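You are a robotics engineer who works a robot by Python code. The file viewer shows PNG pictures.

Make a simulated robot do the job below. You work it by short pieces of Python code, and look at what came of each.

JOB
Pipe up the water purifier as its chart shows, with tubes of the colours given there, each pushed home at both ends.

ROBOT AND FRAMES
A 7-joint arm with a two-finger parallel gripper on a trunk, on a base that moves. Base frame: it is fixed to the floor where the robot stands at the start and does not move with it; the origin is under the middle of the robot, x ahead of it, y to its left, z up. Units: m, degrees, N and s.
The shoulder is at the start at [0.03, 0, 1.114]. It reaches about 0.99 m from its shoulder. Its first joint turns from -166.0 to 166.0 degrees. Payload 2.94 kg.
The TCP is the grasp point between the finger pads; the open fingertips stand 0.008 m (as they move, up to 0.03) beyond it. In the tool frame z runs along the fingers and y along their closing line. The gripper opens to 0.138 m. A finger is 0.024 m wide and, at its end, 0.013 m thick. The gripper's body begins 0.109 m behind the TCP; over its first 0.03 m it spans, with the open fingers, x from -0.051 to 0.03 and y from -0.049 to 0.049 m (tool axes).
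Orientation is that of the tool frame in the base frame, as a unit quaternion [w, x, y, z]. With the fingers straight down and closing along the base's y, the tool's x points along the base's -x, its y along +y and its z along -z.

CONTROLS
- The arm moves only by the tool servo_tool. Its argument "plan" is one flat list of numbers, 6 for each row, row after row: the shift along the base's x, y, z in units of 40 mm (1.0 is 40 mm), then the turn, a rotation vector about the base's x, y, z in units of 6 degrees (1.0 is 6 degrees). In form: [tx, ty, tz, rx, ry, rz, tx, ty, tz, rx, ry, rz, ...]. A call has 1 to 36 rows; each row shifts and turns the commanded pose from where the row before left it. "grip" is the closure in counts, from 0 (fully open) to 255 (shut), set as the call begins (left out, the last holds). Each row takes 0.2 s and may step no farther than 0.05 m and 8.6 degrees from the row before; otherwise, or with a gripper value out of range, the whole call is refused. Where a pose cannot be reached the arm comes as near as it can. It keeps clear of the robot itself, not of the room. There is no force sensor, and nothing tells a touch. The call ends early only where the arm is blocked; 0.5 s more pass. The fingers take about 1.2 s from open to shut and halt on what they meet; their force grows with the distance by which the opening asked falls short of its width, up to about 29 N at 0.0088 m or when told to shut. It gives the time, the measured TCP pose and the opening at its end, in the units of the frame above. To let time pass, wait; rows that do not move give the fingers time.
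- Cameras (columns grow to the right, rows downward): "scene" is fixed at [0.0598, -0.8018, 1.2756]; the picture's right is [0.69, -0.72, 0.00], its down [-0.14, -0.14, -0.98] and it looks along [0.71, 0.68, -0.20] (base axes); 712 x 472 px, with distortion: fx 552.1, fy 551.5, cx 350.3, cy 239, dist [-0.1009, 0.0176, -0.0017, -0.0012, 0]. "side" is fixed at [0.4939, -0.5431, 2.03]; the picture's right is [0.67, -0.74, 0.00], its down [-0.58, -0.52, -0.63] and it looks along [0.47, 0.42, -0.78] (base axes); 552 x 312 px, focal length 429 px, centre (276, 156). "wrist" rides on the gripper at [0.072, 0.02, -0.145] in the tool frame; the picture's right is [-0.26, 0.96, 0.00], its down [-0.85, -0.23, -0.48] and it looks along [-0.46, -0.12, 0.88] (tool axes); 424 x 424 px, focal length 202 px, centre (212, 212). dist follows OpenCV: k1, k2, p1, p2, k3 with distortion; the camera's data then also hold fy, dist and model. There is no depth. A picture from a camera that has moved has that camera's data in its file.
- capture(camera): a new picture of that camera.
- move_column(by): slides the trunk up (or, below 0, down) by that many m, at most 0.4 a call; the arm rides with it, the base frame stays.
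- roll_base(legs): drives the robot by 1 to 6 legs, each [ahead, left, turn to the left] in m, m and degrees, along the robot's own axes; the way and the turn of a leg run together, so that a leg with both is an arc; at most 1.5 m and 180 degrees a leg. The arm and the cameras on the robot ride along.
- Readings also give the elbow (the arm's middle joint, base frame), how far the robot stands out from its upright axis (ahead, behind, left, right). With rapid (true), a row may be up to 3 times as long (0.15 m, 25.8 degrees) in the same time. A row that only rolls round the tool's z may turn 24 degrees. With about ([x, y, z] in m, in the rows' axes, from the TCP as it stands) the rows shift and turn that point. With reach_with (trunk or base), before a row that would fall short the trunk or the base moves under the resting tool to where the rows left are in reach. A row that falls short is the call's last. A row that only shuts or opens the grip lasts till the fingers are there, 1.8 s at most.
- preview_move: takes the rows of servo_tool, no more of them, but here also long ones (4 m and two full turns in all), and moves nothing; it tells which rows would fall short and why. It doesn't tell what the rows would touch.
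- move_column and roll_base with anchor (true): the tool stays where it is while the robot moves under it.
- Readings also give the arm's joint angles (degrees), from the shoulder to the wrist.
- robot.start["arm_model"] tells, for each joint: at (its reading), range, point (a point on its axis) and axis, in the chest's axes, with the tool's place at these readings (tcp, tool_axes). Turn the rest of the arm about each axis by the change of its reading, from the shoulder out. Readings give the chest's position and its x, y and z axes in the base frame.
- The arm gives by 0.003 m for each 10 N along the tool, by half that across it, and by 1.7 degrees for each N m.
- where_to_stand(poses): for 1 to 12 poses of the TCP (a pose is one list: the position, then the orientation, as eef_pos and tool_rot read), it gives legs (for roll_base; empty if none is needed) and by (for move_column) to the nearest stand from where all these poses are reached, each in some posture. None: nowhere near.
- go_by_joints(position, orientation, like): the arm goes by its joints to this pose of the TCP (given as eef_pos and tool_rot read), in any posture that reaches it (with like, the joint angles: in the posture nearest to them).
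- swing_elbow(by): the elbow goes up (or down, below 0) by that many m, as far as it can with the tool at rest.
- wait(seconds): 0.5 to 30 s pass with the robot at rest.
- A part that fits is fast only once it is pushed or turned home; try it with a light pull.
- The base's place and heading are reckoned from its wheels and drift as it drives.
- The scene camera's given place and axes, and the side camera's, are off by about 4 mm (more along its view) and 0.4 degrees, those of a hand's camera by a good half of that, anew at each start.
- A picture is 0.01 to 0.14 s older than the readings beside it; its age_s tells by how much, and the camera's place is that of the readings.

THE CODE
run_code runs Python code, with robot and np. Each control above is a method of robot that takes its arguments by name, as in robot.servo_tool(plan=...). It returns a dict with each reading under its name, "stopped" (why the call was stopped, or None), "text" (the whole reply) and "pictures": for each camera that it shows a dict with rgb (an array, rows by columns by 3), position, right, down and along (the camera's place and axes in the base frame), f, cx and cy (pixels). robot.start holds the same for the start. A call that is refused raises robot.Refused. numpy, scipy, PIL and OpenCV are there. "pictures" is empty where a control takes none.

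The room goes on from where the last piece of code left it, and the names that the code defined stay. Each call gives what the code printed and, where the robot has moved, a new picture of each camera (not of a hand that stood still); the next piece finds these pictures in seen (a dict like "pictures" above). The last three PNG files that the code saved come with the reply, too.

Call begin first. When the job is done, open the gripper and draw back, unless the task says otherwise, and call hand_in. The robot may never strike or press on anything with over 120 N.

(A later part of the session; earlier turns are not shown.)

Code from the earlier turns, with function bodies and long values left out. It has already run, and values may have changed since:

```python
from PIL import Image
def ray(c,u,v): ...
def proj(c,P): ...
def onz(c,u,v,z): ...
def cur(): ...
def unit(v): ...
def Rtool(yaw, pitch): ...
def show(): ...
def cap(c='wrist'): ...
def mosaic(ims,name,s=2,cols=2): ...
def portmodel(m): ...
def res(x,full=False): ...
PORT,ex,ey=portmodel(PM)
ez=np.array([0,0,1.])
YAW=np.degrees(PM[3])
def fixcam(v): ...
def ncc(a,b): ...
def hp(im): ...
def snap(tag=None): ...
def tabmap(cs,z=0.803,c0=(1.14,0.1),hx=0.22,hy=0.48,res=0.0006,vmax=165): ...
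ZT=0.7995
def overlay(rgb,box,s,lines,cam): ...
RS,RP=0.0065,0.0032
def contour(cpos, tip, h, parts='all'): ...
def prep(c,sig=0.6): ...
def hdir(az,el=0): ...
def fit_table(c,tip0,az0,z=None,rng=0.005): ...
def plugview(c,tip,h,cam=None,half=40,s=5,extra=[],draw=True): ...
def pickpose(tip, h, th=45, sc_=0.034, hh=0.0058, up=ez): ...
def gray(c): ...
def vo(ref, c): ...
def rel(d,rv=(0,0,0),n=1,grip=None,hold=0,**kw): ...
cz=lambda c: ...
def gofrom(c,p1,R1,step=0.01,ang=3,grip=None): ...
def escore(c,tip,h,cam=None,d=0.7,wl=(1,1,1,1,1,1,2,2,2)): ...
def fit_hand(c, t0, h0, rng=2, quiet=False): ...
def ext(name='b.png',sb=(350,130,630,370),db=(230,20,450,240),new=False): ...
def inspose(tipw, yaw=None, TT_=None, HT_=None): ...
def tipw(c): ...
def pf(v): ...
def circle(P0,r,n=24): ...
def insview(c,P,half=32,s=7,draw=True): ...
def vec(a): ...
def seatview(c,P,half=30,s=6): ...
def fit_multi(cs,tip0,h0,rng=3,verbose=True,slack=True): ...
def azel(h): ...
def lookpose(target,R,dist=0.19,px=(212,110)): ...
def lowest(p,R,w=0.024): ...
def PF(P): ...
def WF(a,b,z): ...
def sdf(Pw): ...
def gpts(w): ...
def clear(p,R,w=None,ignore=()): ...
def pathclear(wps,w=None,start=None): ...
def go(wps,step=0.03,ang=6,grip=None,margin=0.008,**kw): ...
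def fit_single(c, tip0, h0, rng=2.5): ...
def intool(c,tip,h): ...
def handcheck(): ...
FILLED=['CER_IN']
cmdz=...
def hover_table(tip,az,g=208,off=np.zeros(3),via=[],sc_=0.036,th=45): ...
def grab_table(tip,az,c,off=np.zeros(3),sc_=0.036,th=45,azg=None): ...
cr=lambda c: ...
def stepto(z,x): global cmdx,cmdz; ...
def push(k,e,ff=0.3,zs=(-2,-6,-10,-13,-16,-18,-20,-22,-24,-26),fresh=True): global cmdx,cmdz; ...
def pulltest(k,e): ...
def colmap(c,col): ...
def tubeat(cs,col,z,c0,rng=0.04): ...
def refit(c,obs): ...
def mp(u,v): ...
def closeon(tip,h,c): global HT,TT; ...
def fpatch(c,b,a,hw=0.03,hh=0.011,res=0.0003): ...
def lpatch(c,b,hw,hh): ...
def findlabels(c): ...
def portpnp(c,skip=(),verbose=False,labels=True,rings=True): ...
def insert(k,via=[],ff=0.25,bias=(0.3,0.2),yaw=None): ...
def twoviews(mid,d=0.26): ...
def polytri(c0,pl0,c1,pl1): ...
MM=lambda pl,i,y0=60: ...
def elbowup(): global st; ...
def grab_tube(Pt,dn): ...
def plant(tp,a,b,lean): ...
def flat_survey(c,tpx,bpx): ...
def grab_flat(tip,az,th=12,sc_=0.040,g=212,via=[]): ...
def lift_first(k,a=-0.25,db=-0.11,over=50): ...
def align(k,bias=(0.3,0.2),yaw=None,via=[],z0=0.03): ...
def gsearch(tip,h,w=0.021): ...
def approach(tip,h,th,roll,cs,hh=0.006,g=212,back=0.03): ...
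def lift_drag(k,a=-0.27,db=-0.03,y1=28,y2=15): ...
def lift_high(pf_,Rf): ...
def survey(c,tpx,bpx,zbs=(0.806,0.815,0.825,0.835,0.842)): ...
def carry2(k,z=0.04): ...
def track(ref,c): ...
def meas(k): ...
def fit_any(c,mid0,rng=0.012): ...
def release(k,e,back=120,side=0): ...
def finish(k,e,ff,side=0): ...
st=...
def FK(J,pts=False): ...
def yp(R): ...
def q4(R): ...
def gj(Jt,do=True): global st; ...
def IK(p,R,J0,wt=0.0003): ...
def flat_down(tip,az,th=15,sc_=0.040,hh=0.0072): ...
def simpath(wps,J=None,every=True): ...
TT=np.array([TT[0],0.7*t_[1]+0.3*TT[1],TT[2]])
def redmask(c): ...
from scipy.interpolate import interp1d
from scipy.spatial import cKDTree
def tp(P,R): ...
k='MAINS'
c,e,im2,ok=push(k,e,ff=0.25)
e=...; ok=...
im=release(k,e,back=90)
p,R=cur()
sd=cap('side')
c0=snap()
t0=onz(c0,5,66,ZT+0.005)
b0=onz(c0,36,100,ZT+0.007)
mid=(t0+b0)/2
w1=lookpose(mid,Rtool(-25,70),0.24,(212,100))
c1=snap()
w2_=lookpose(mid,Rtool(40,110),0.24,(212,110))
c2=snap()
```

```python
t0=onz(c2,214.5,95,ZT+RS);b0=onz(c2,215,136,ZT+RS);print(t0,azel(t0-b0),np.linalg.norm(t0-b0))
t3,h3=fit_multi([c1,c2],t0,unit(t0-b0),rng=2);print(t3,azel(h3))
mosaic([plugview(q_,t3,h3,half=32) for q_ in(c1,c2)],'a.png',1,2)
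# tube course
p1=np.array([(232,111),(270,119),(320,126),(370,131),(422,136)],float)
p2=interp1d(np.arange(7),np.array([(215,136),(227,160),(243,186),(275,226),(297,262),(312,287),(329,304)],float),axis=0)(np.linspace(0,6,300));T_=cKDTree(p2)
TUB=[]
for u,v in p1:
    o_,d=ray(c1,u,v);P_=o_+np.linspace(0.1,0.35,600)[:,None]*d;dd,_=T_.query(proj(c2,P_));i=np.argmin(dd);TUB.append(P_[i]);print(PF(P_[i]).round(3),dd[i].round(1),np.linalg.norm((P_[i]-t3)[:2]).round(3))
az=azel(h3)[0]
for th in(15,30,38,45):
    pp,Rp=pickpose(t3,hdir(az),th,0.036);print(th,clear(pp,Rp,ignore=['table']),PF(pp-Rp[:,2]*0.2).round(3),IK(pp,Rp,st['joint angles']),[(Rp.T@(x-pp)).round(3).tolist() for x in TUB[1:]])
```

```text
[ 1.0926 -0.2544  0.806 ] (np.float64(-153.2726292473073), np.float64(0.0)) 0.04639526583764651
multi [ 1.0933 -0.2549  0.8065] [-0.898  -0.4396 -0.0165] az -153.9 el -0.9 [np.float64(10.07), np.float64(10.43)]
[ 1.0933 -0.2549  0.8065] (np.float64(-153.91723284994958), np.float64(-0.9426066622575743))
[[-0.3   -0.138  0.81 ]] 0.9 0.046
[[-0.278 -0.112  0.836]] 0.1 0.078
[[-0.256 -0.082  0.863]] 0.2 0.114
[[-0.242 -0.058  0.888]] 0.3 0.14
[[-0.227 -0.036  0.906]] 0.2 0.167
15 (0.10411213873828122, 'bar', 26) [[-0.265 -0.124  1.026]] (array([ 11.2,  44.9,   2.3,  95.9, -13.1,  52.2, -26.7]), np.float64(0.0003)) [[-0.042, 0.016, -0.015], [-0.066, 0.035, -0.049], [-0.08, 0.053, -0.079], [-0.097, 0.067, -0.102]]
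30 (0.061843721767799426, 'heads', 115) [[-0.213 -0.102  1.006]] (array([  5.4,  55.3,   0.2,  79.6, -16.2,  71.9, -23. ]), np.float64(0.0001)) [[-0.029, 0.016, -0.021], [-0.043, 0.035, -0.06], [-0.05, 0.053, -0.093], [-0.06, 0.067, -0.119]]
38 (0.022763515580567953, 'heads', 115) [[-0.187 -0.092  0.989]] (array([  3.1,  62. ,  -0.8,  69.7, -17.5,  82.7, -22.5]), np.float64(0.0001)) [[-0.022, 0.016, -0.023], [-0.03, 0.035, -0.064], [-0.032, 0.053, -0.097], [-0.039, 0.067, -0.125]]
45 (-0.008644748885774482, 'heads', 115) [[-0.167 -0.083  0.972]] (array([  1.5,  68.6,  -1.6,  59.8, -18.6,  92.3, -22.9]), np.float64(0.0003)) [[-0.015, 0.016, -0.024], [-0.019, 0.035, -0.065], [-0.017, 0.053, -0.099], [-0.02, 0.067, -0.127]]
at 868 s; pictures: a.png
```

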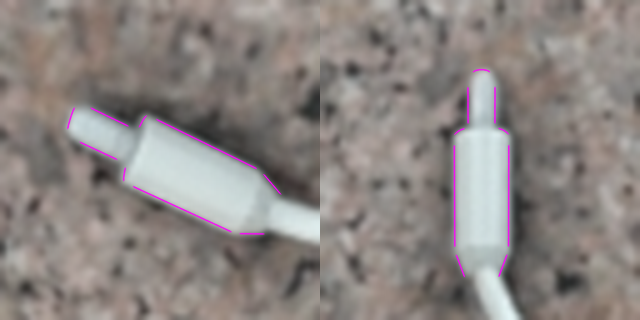

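```python
tip=np.array([t3[0],t3[1],ZT+RS]);pp,Rp=pickpose(tip,hdir(az),22,0.039)
print(clear(pp,Rp,ignore=['table']))
go([(pp+hdir(az)*0.012+[0,0,0.08],Rp)],step=0.02,ang=4)
tip,az,c=flat_down(tip,az,th=22,sc_=0.039,hh=0.0072);show()
```

```text
(0.08542609270042177, 'bar', 26)
[[-0.3428 -0.1566  0.806 ]] -153.90326533944616 9.368799960355295
[[-0.3427 -0.1567  0.806 ]] -153.92811440436216 10.080435162195274 (array([0.0251, 0.0007, 0.0418]), array([0.9279, 0.0023, 0.3729])) 0.0036129673502444115
down 10.169936895618267 (array([0.0264, 0.0005, 0.0387]), array([0.9278, 0.0021, 0.3732])) corner 0.00020062497502204568
t 872.5 pos [1.128, -0.2384, 0.8315] q [-0.185, -0.22, 0.957, -0.042] w 0.0241 J [8.3, 49.7, 1.3, 88.5, -14.8, 61.2, -24.2] elbow [0.964, -0.1651, 1.3199]
at 873 s; pictures: scene, wrist, side, a.png
```

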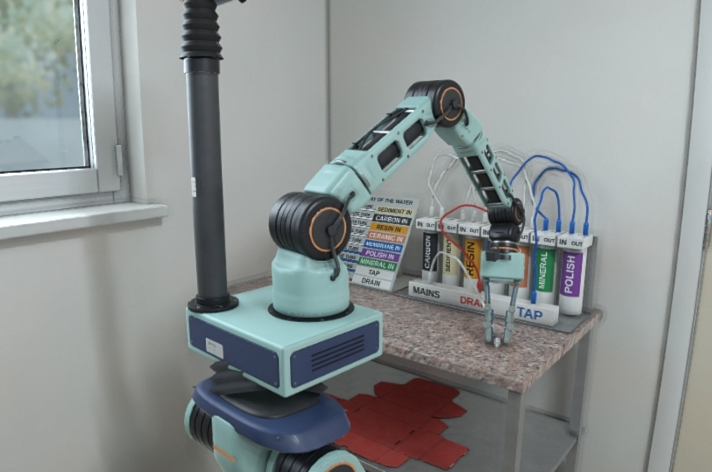

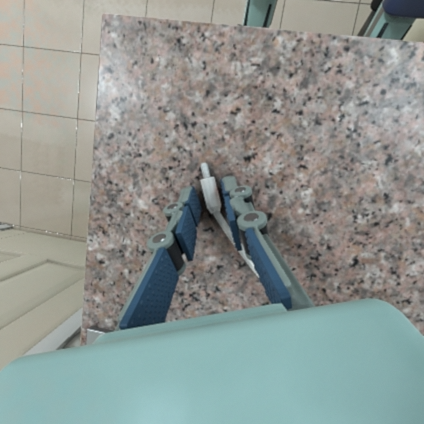

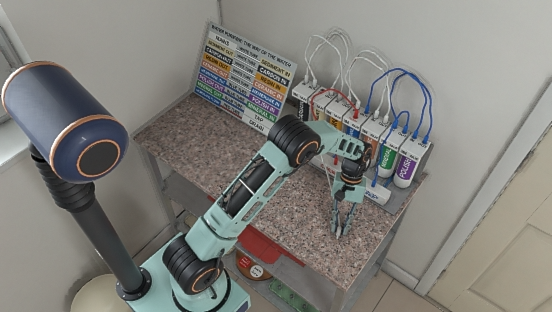

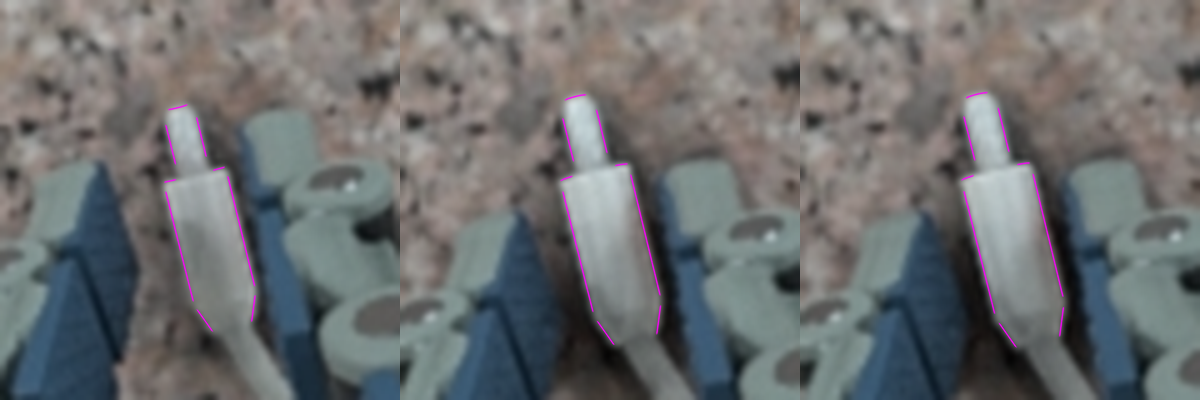

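```python
rel([0,0,-0.0007],n=1);c=snap();tip,az,q=fit_table(c,tip,az,rng=0.00125);print(intool(c,tip,hdir(az)),cz(c)[2]-ZT)
ims=[closeon(tip,hdir(az),c)]
for dz in(4,8,15):
    rel(vec([dz*0.2,dz*0.3,dz]),n=2);print(st['gripper_width'])
    assert st['gripper_width']>0.008
ims.append(handcheck());mosaic(ims,'a.png',1,2);show()
```

```text
(array([0.0265, 0.0002, 0.0386]), array([ 0.9277, -0.0037,  0.3734])) 5.998000913876034e-05
width 0.0124
hand fit [ 0.79   -0.1686  0.4353] 9.529419637203711
[ 0.0273 -0.0001  0.0389] [ 0.9277 -0.0027  0.3734]
0.0124
0.0124
0.0124
hand fit [-0.0549  0.0024  0.2254] 8.161734538911107
width 0.0124
t 876.7 pos [1.1316, -0.2292, 0.8572] q [-0.185, -0.218, 0.957, -0.042] w 0.0124 J [7.7, 47.3, 1.7, 87.9, -14.2, 64.3, -24.1] elbow [0.9526, -0.1598, 1.3345]
at 877 s; pictures: scene, wrist, side, a.png
```

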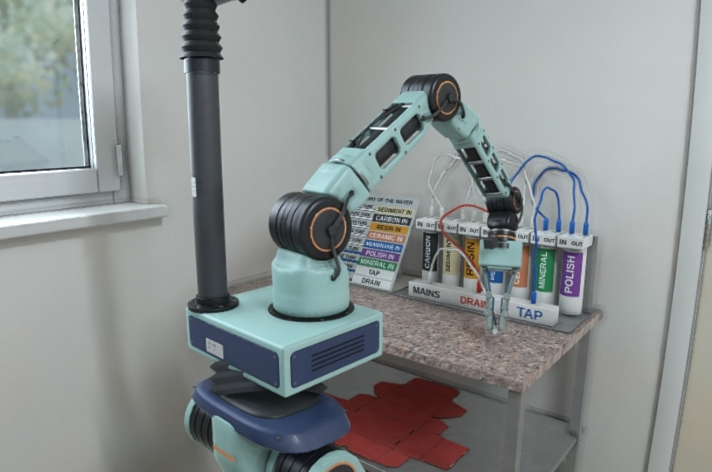

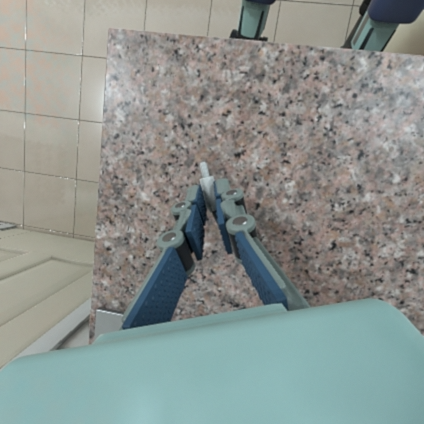

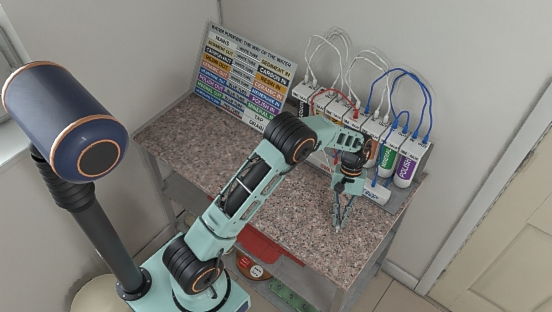

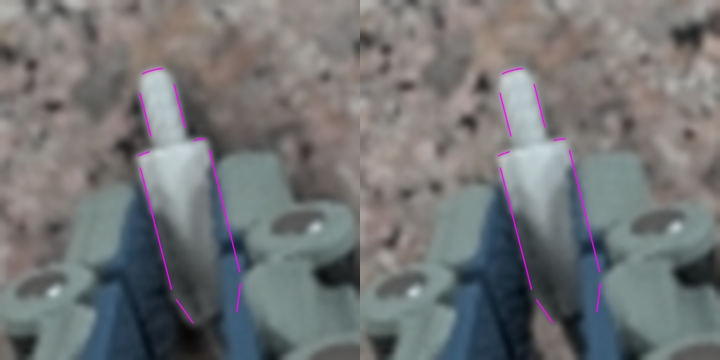

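```python
wps=[(WF(-0.30,-0.09,0.95),Rtool(18,100)),(WF(-0.27,-0.02,1.05),Rtool(6,66)),inspose(WF(-0.18,0.04,1.08),YAW+4),inspose(WF(-0.16,0.165,1.085),YAW-6)]
simpath(wps+[inspose(PORT['SED_IN']+[0,0,0.012],YAW-10),inspose(PORT['SED_IN']-[0,0,0.02],YAW-10)]);print(pathclear(wps,None),[np.linalg.norm(w[0]+w[1]@TT-PORT['MAINS']).round(3) for w in wps])
go(wps[:3],step=0.02,ang=4);show();ext(new=True)
```

```text
[  8.5  31.    4.   96.9  -6.8  61.5 -19.5] 0.0 maxstep 2.8
[  7.3   6.1   7.1 118.4   3.8  31.7  -9.6] 0.0 maxstep 4.0
[ -76.3   10.6  -73.4  137.6  164.    30.7 -158.3] 0.0005 maxstep 85.7
[ -99.7   45.5  -85.1  124.6  164.    11.6 -116. ] 0.0001 maxstep 9.2
[ -68.    57.8  -65.    95.5  164.     6.6 -109.4] 0.0 maxstep 4.3
[ -68.5   63.1  -66.1   96.   164.     9.3 -104.5] 0.0001 maxstep 2.7
(0.030537204219348024, 'table', 60) [np.float64(0.33), np.float64(0.276), np.float64(0.26), np.float64(0.238)]
t 883.4 pos [1.2188, -0.0509, 1.1183] q [0.558, -0.054, 0.827, 0.036] w 0.0124 J [67.8, 16.0, 80.8, 137.7, 19.7, -31.7, -30.0] elbow [0.7424, -0.2, 1.4581]
at 883 s; pictures: scene, wrist, side, b.png
```

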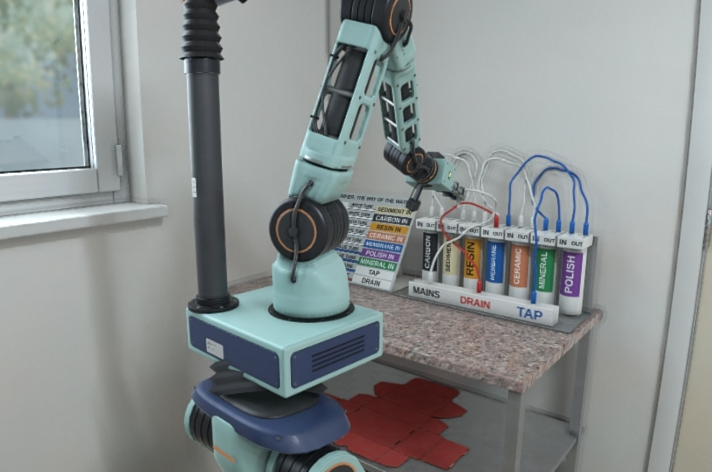

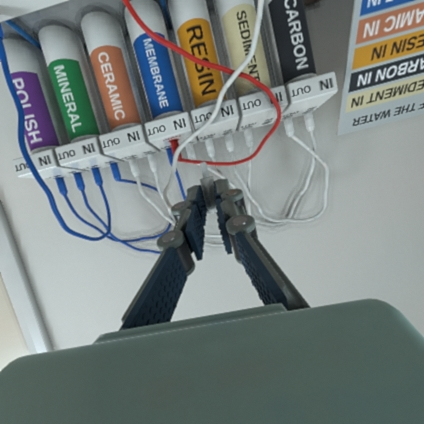

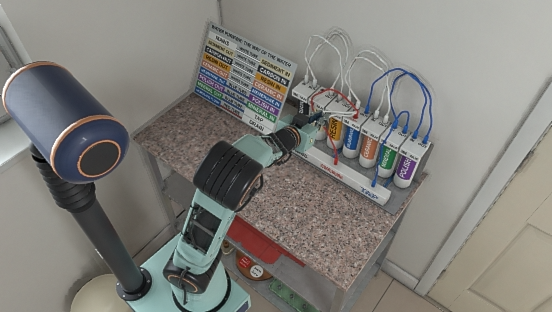

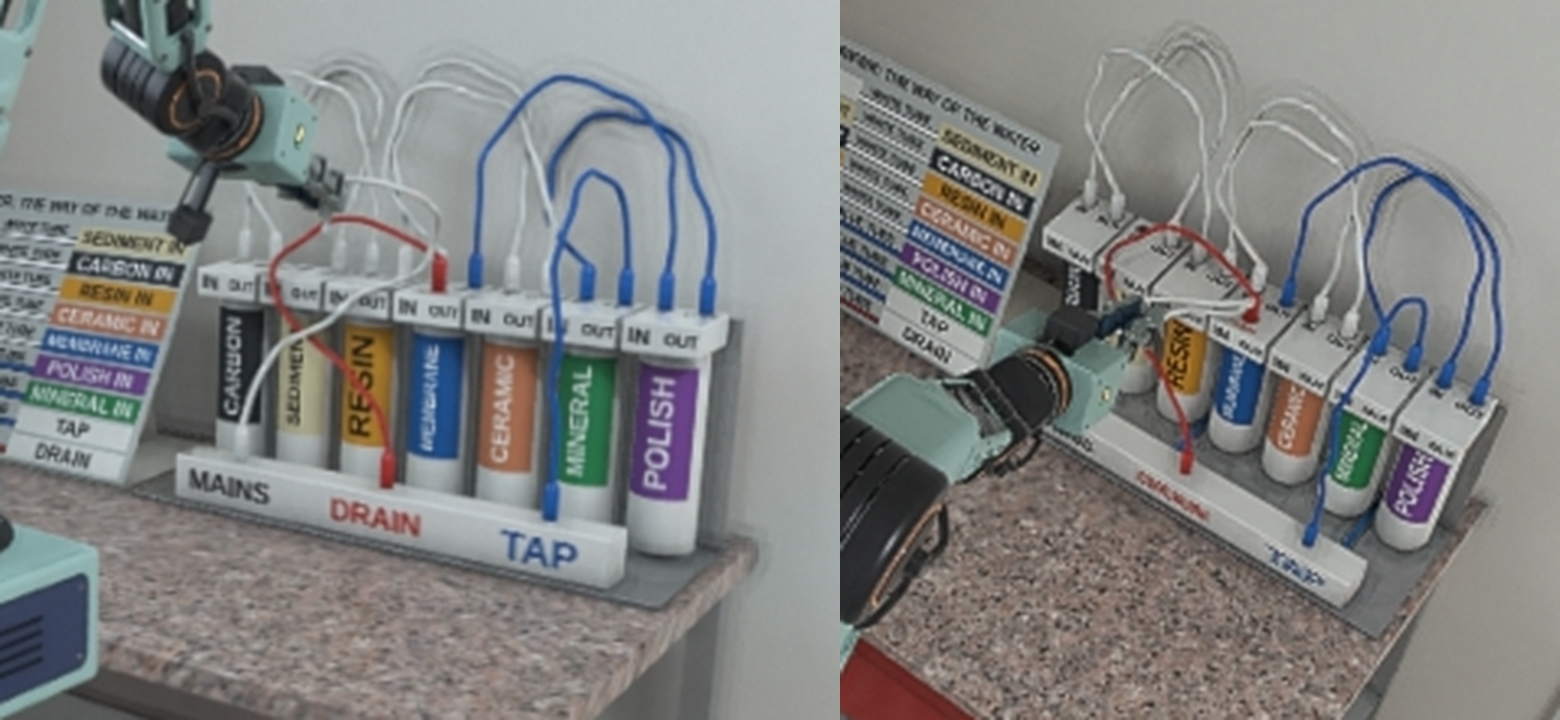

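```python
elbowup();show()
wps=[inspose(WF(-0.19,0.10,1.09),YAW+2),inspose(WF(-0.17,0.19,1.10),YAW-6)]
simpath(wps+[inspose(PORT['SED_IN']+[0,0,0.012],YAW-10)])
go(wps,step=0.015,ang=3);show();ext(new=True);mosaic([handcheck()],'a.png',1,1)
```

```text
t 884.2 pos [1.2197, -0.0526, 1.1201] q [0.558, -0.053, 0.828, 0.035] w 0.0124 J [65.3, 12.8, 76.8, 137.6, 15.5, -30.6, -23.8] elbow [0.7359, -0.1822, 1.4618]
[ 51.6   7.5  74.5 137.1  34.9 -33.3 -30.6] 0.0001 maxstep 5.5
[ 18.3  22.9  65.4 123.2  65.6 -58.  -55.6] 0.0001 maxstep 10.1
[  8.5  48.6  50.6  95.9  52.7 -56.9 -64.1] 0.0 maxstep 3.4
t 887.0 pos [1.2184, 0.1045, 1.137] q [0.559, 0.02, 0.829, -0.013] w 0.0124 J [17.4, 22.4, 64.6, 123.1, 66.0, -57.6, -55.7] elbow [0.8222, -0.1321, 1.4429]
hand fit [-0.2228  0.1276  0.3503] 6.962346623046996
width 0.0124
at 887 s; pictures: scene, wrist, side, b.png, a.png
```

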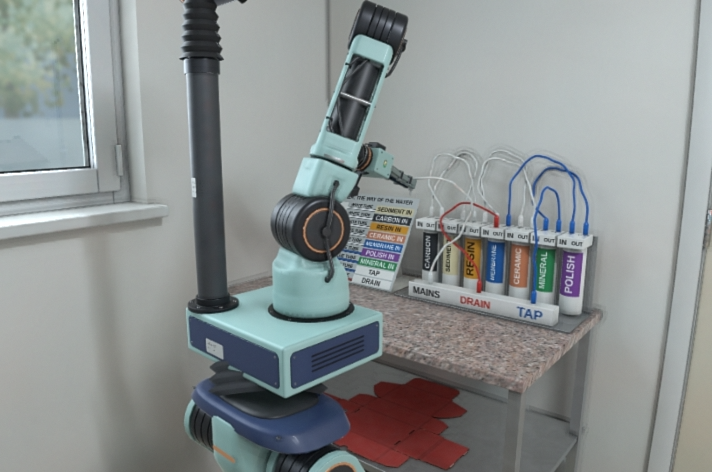

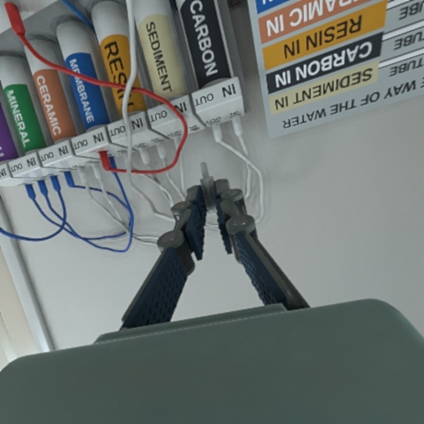

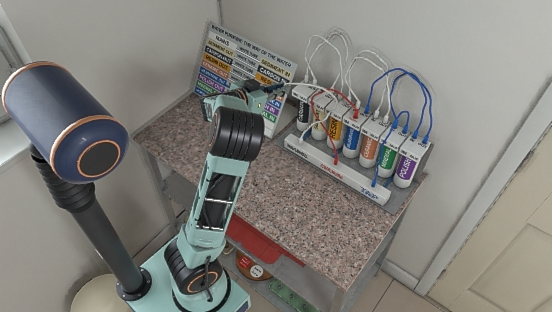

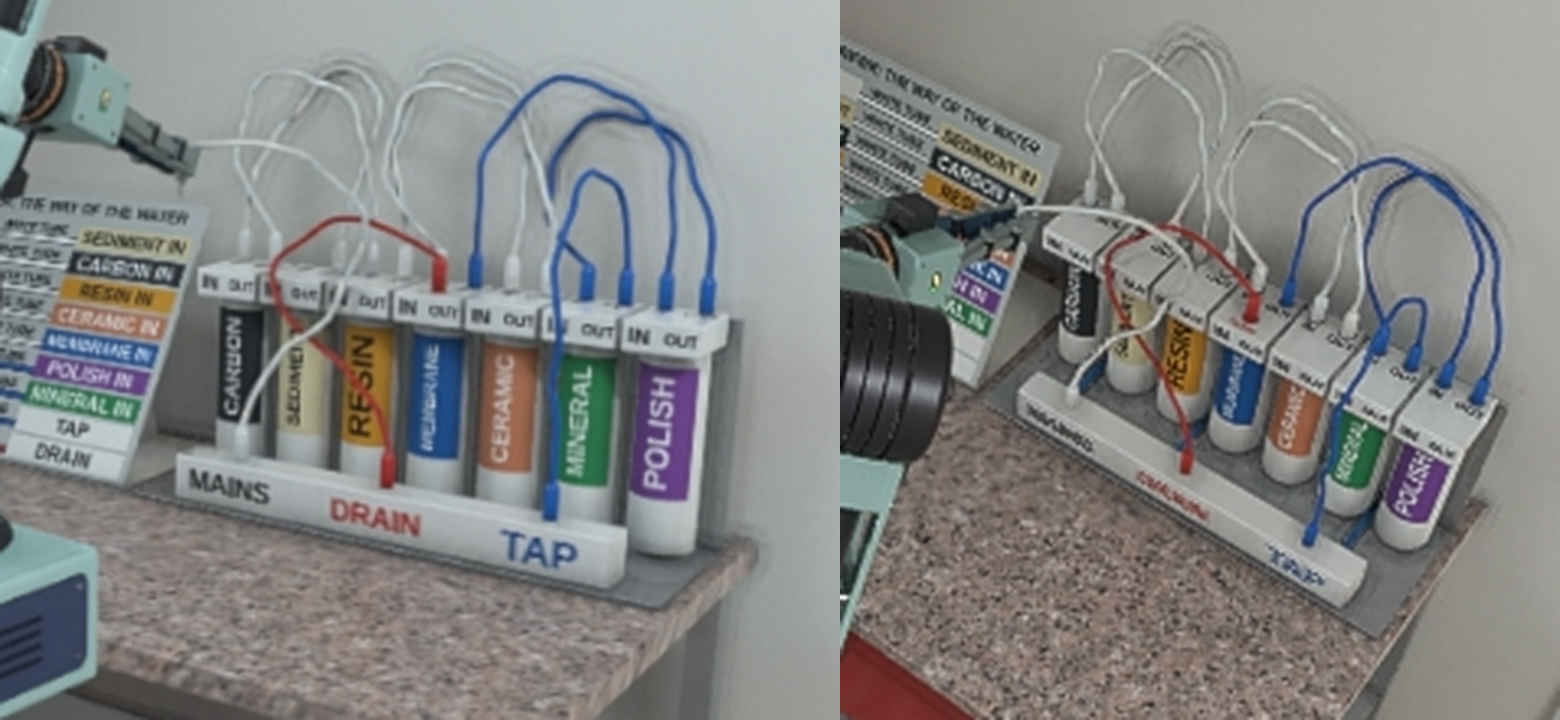

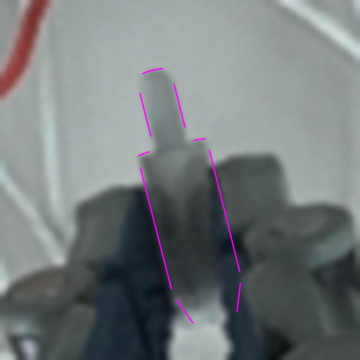

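```python
elbowup()
k='SED_IN';Y2=YAW-10
print(clear(*inspose(PORT[k]-[0,0,0.0145],Y2)))
go([inspose(WF(-0.08,0.175,1.08),Y2),inspose(WF(-0.03,0.163,1.052),Y2)],step=0.012,ang=3);show();ext(new=True,sb=(400,140,520,270),db=(280,30,380,150));mosaic([handcheck()],'a.png',1,1)
```

```text
(0.00286651931834192, 'heads', 17)
t 891.5 pos [1.3612, 0.0842, 1.094] q [0.558, 0.047, 0.828, -0.029] w 0.0124 J [-3.6, 34.8, 32.1, 101.2, 61.2, -47.0, -55.9] elbow [0.8977, -0.0863, 1.3943]
hand fit [-0.2026  0.1433  0.335 ] 6.179773582767201
width 0.0124
at 891 s; pictures: scene, wrist, side, b.png, a.png
```

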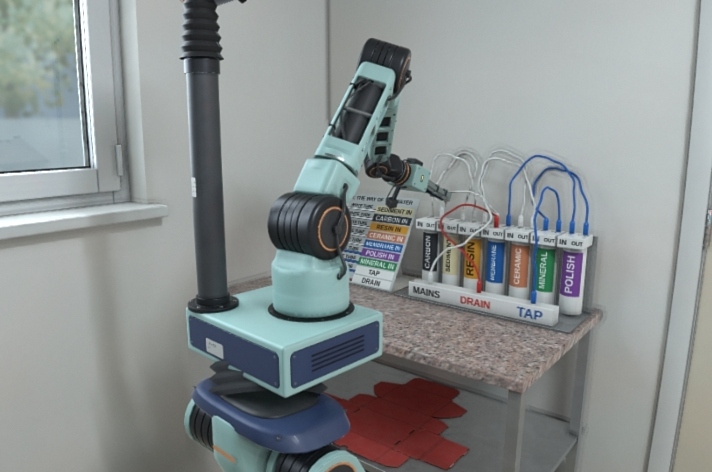

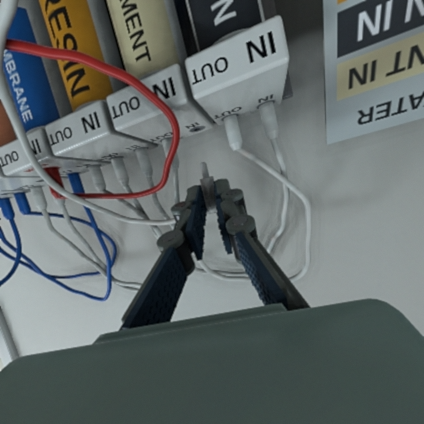

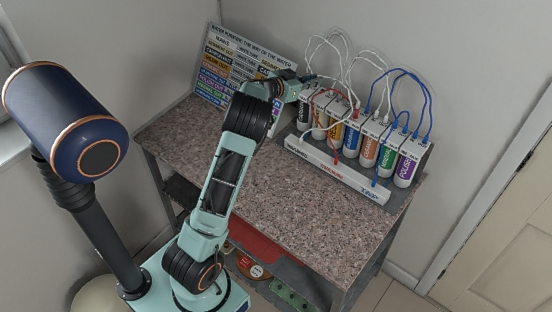

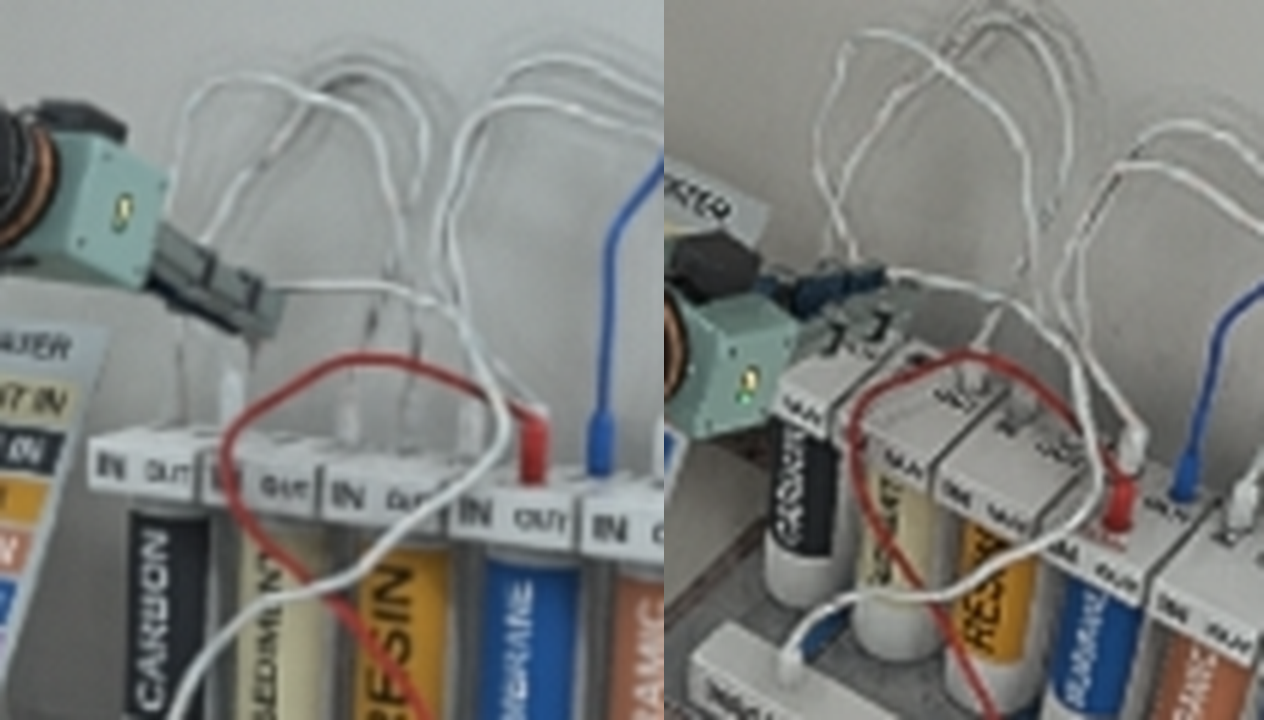

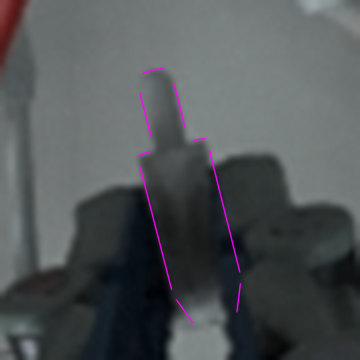

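```python
c,e,ims=align(k,yaw=Y2,via=[inspose(PORT[k]+[0,0,0.022]-ex*0.012,Y2)],z0=0);mosaic(ims,'a.png',1,3);show();portpnp(snap(),skip=FILLED+[k],verbose=True);ext(new=True,sb=(400,140,520,270),db=(280,30,380,150))
```

```text
hover [ 0.5138  0.6119 10.6191] [ 0.0013 -0.0061 -1.    ]
near [-0.8017  0.3886  3.7493]
near [0.8217 0.3089 4.0101]
t 894.5 pos [1.3911, 0.082, 1.0593] q [0.559, 0.053, 0.827, -0.03] w 0.0124 J [-3.7, 41.8, 31.4, 96.0, 56.9, -47.8, -54.5] elbow [0.9284, -0.0851, 1.3613]
pnp 0 5 [0.5564 0.573  0.0568] res 0.017060519402022578
at 895 s; pictures: scene, wrist, side, a.png, b.png
```

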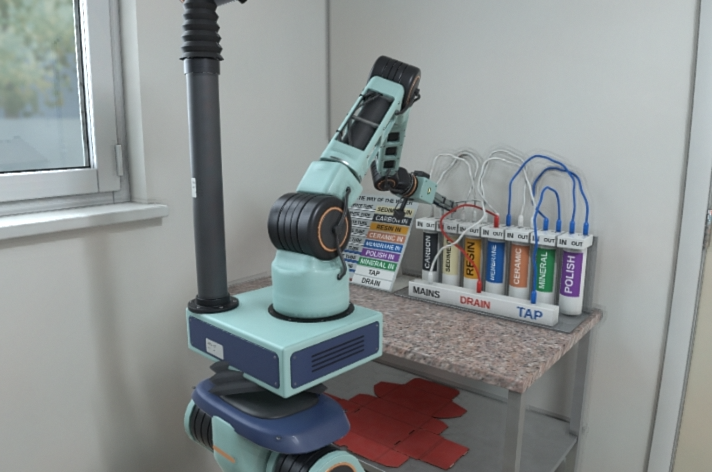

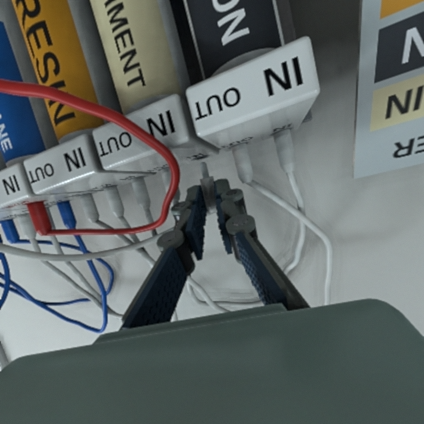

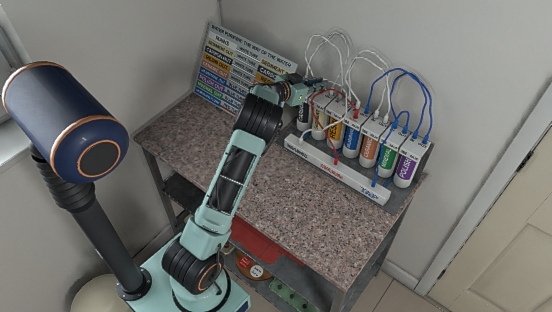

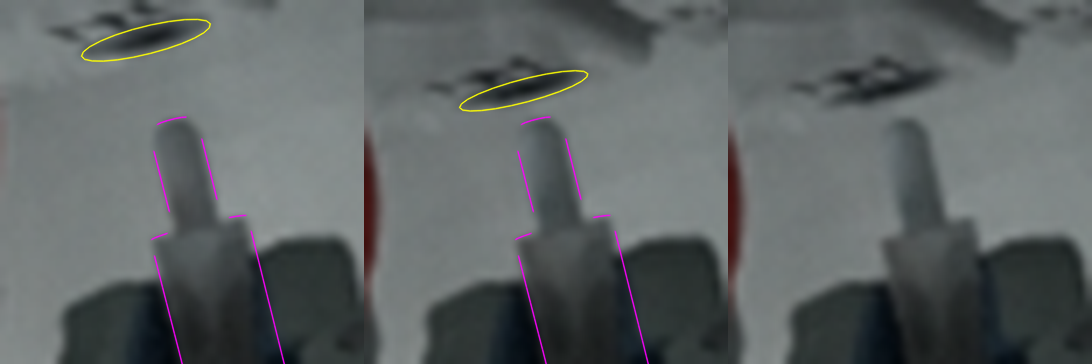

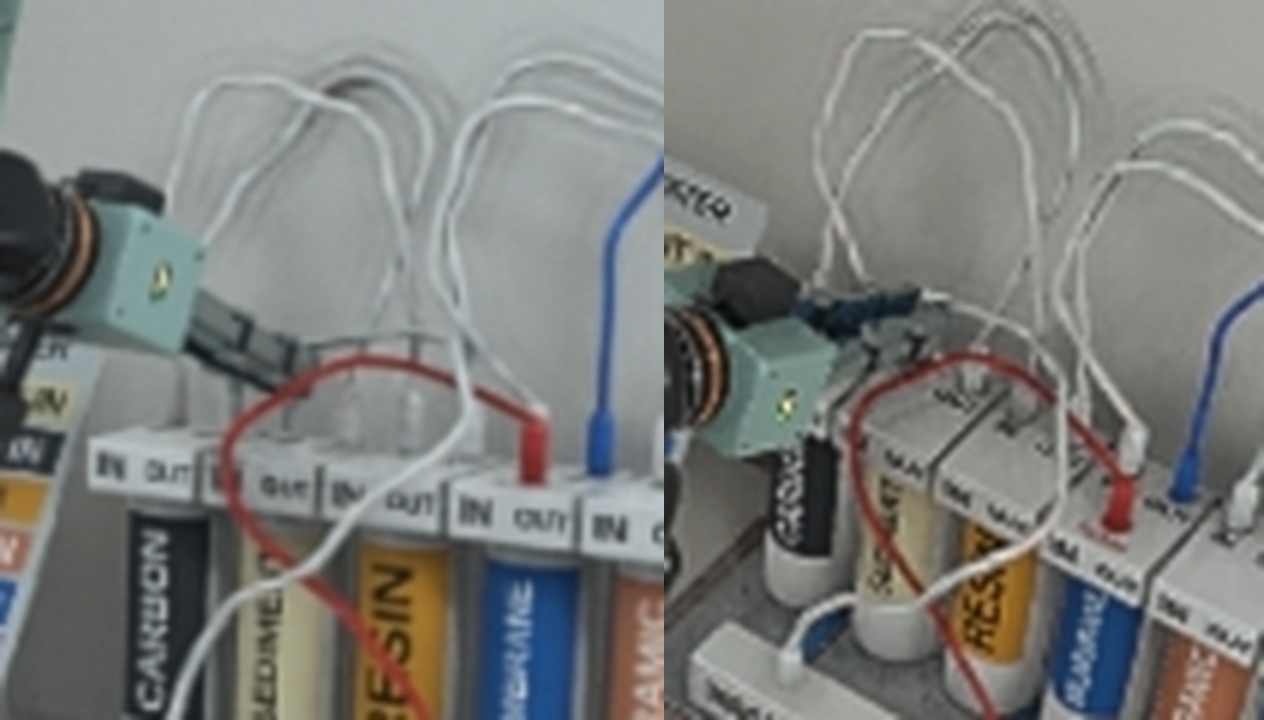

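```python
TT[1]+=0.0003
rel(vec([-0.4,-0.8,0]),n=1);c,e=meas(k);print(e)
c,e,im2,ok=push(k,e,ff=0.15)
if ok:
    c,e,ok=pulltest(k,e);im2.append(insview(c,PORT[k],20,6,draw=False))
print(ok);mosaic(im2[:2]+im2[-4:],'a.png',1,6);ext(new=True,sb=(400,140,520,270),db=(280,30,380,150))
```

```text
[-0.2355  0.0685  3.7534]
cmd -2 0.0 [ 0.1 -0.3 -1.6] [0.002 0.005] | cmd -6 0.0 [ 0.7  0.  -3.6] [0.006 0.005] | cmd -10 -0.6 [ 0.8 -0.  -7.8] [0.011 0.007] | cmd -13 -0.4 [ 0.8  0.  -8.2] [0.012 0.006] | cmd -16 -0.8 [ 0.8  0.  -9.2] [0.018 0.005] | cmd -18 -0.9 [ 0.8  0.  -9.5] [0.019 0.005] | cmd -20 -1.2 [  0.8   0.  -10.3] [0.024 0.005] | cmd -22 -1.4 [  0.8   0.1 -13.7] [0.022 0.005] | cmd -24 -1.2 [  0.8   0.1 -14.5] [0.023 0.005] | 
pull: cmd -10.5 [  0.7   0.1 -15. ]
True
at 901 s; pictures: scene, wrist, side, a.png, b.png
```

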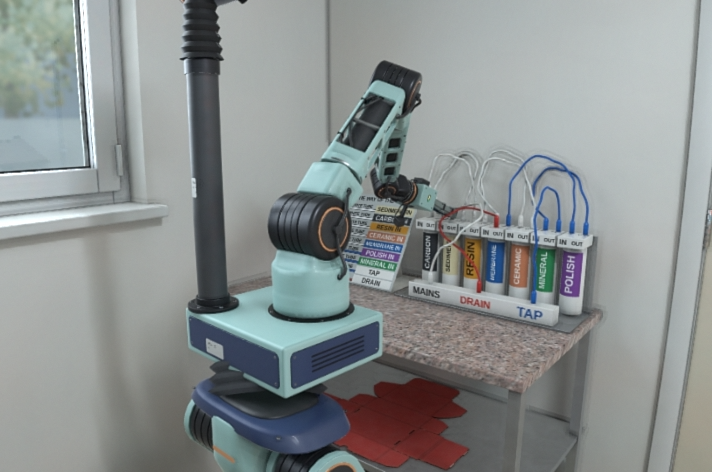

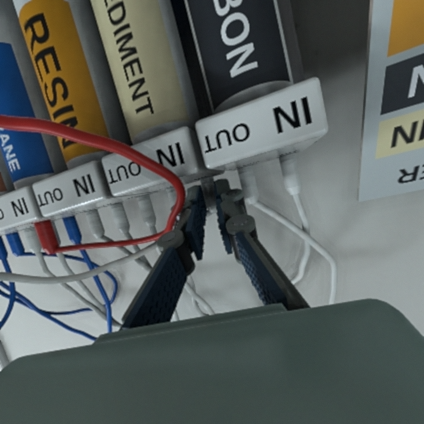

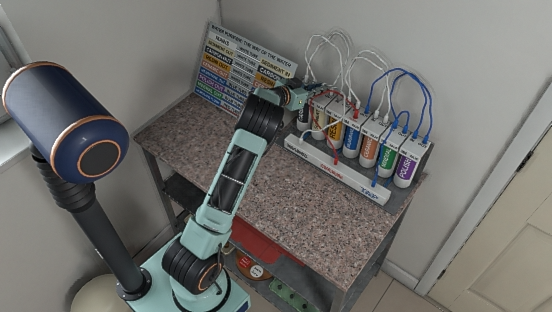

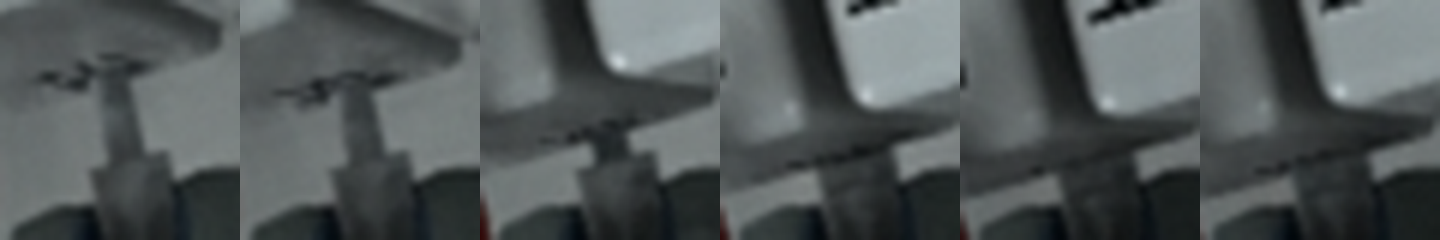

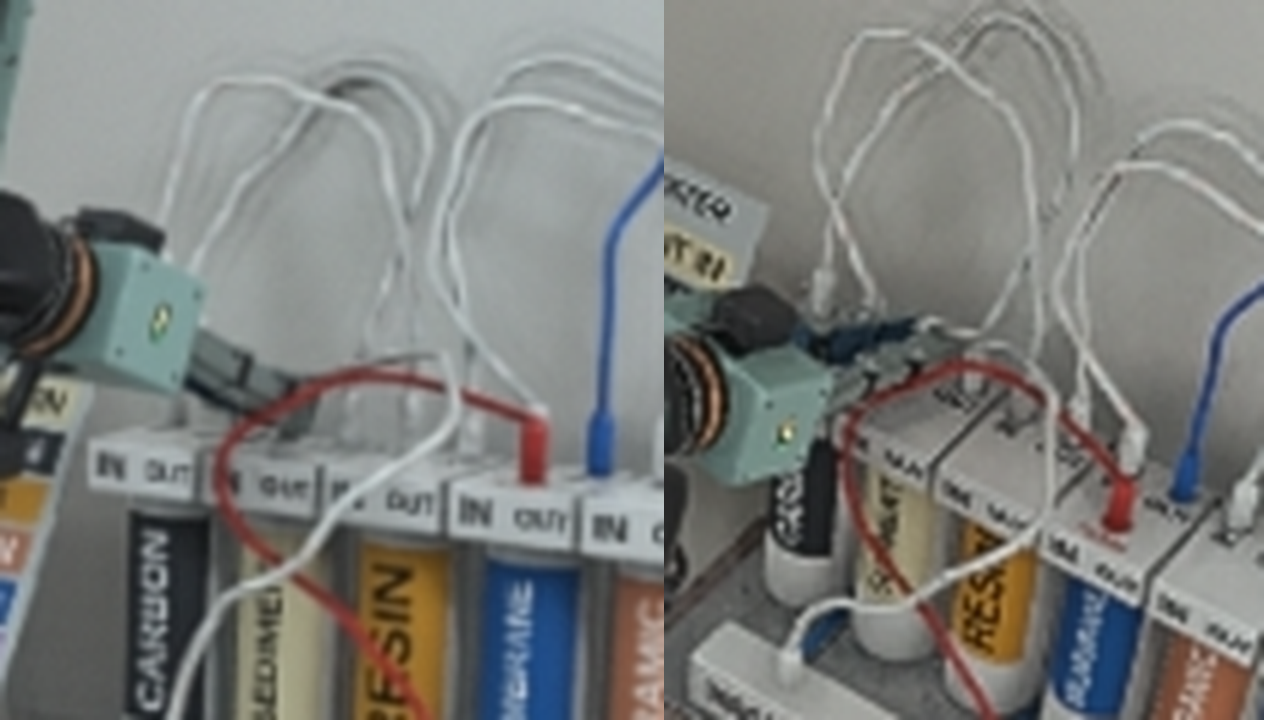

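```python
rel(vec([0,0,e[2]+0.6-cmdz]),n=2)
rel([0,0,0],grip=218,hold=1)
R=cur()[1];f=unit(R[:,2]*[1,1,0])
rel(-f*0.028+[0,0,0.012],n=4)
FILLED.append(k)
rel(-f*0.03+[0,0,0.03]+ey*0.005,n=4)
c=portpnp(snap(),skip=FILLED);im=seatview(c,PORT[k])
rel(-f*0.08+[0,0,0.025],n=6);show()
mosaic([im],'a.png',1,1);ext(new=True)
```

```text
t 906.7 pos [1.2539, 0.1017, 1.1095] q [0.558, 0.052, 0.828, -0.028] w 0.0205 J [-5.5, 23.2, 37.0, 117.6, 66.5, -53.9, -49.2] elbow [0.8334, -0.0856, 1.4339]
at 907 s; pictures: scene, wrist, side, a.png, b.png
```

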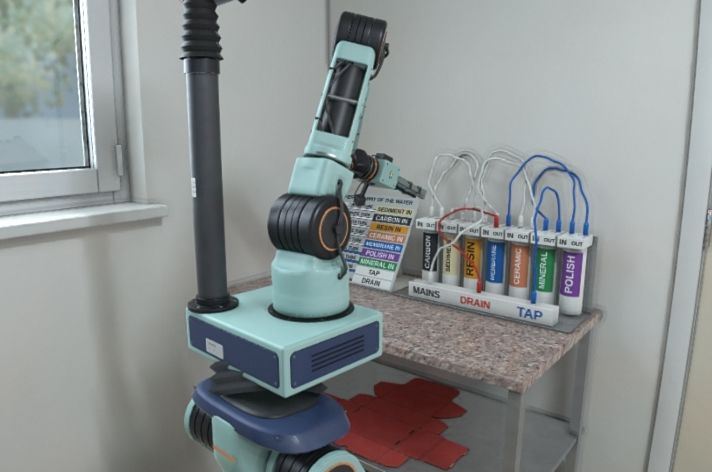

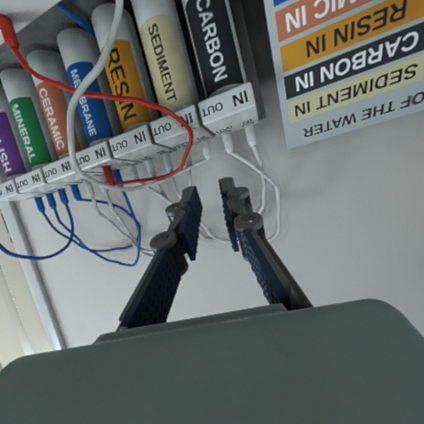

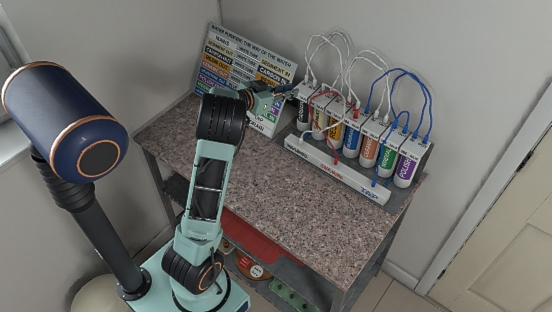

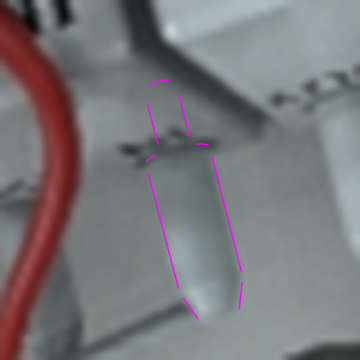

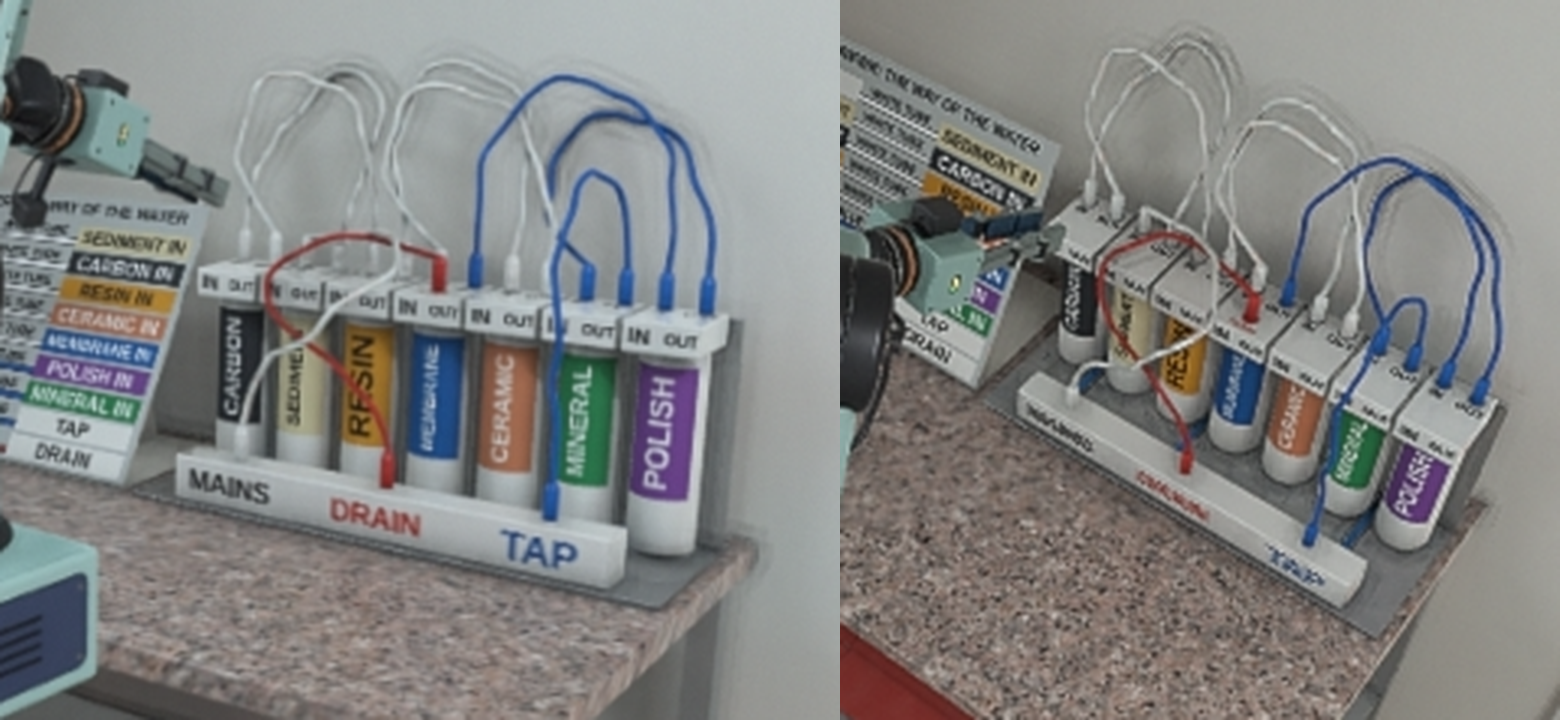

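```python
FV=[]
for b,a,yw in((0.17,-0.17,YAW),(0.05,-0.19,YAW),(-0.07,-0.20,YAW),(-0.2,-0.20,YAW)):
    go([(WF(a,b,1.12),Rtool(yw,30))],step=0.025,ang=4);FV.append(portpnp(snap(),skip=list(PORT),verbose=True))
show()
order=['CAR_IN','CAR_OUT','SED_IN','SED_OUT','RES_IN','RES_OUT','MEM_IN','FLUSH','MEM_OUT','CER_IN','CER_OUT','MIN_IN','MIN_OUT','POL_IN','POL_OUT','MAINS','DRAIN','TAP']
ims=[]
for k_ in order[:15]:
    cs3=sorted(FV,key=lambda c_:abs(PF(c_['position'])[0,1]-PF(PORT[k_])[0,1]))[:2]
    zs=np.arange(-17,-4,0.5);s=[sum(escore(c_,PORT[k_]+[0,0,z*1e-3],-ez,d=1.0) for c_ in cs3) for z in zs]
    print(k_,zs[np.argmax(s)],round(max(s),1),end=' | ')
    im=seatview(cs3[0],PORT[k_],half=20,s=7);ims.append(np.ascontiguousarray(im[::-1,::-1]))
mosaic(ims,'a.png',3,5)
Image.fromarray(np.vstack([np.hstack([c_['rgb'][:300][::-1,::-1] for c_ in FV[i:i+2]]) for i in(0,2)])).resize((1696,1200),Image.LANCZOS).save('b.png')
```

```text
pnp 0 9 [0.7914 0.0512 0.5115] res 0.01973023094687676
pnp 0 11 [ 0.0361  1.2144 -0.0394] res 0.013900838068252597
pnp 0 10 [ 0.2871  1.1044 -0.1127] res 0.02307596641355758
pnp 0 9 [-0.5488  1.9843 -0.4784] res 0.01311615175475822
t 912.3 pos [1.2384, -0.2924, 1.1205] q [0.5, -0.026, 0.866, 0.014] w 0.0205 J [68.3, 13.7, 43.9, 121.0, -77.6, -19.8, 52.9] elbow [0.7295, -0.2123, 1.4612]
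CAR_IN -6.0 12.5 | CAR_OUT -7.0 12.9 | SED_IN -6.5 11.5 | SED_OUT -7.0 10.0 | RES_IN -6.0 10.2 | RES_OUT -12.0 11.6 | MEM_IN -12.5 11.5 | FLUSH -7.5 14.1 | MEM_OUT -14.0 14.0 | CER_IN -6.0 11.1 | CER_OUT -6.0 11.7 | MIN_IN -15.0 14.7 | MIN_OUT -7.0 14.8 | POL_IN -14.0 15.2 | POL_OUT -6.5 16.3 |
at 912 s; pictures: scene, wrist, side, b.png
```

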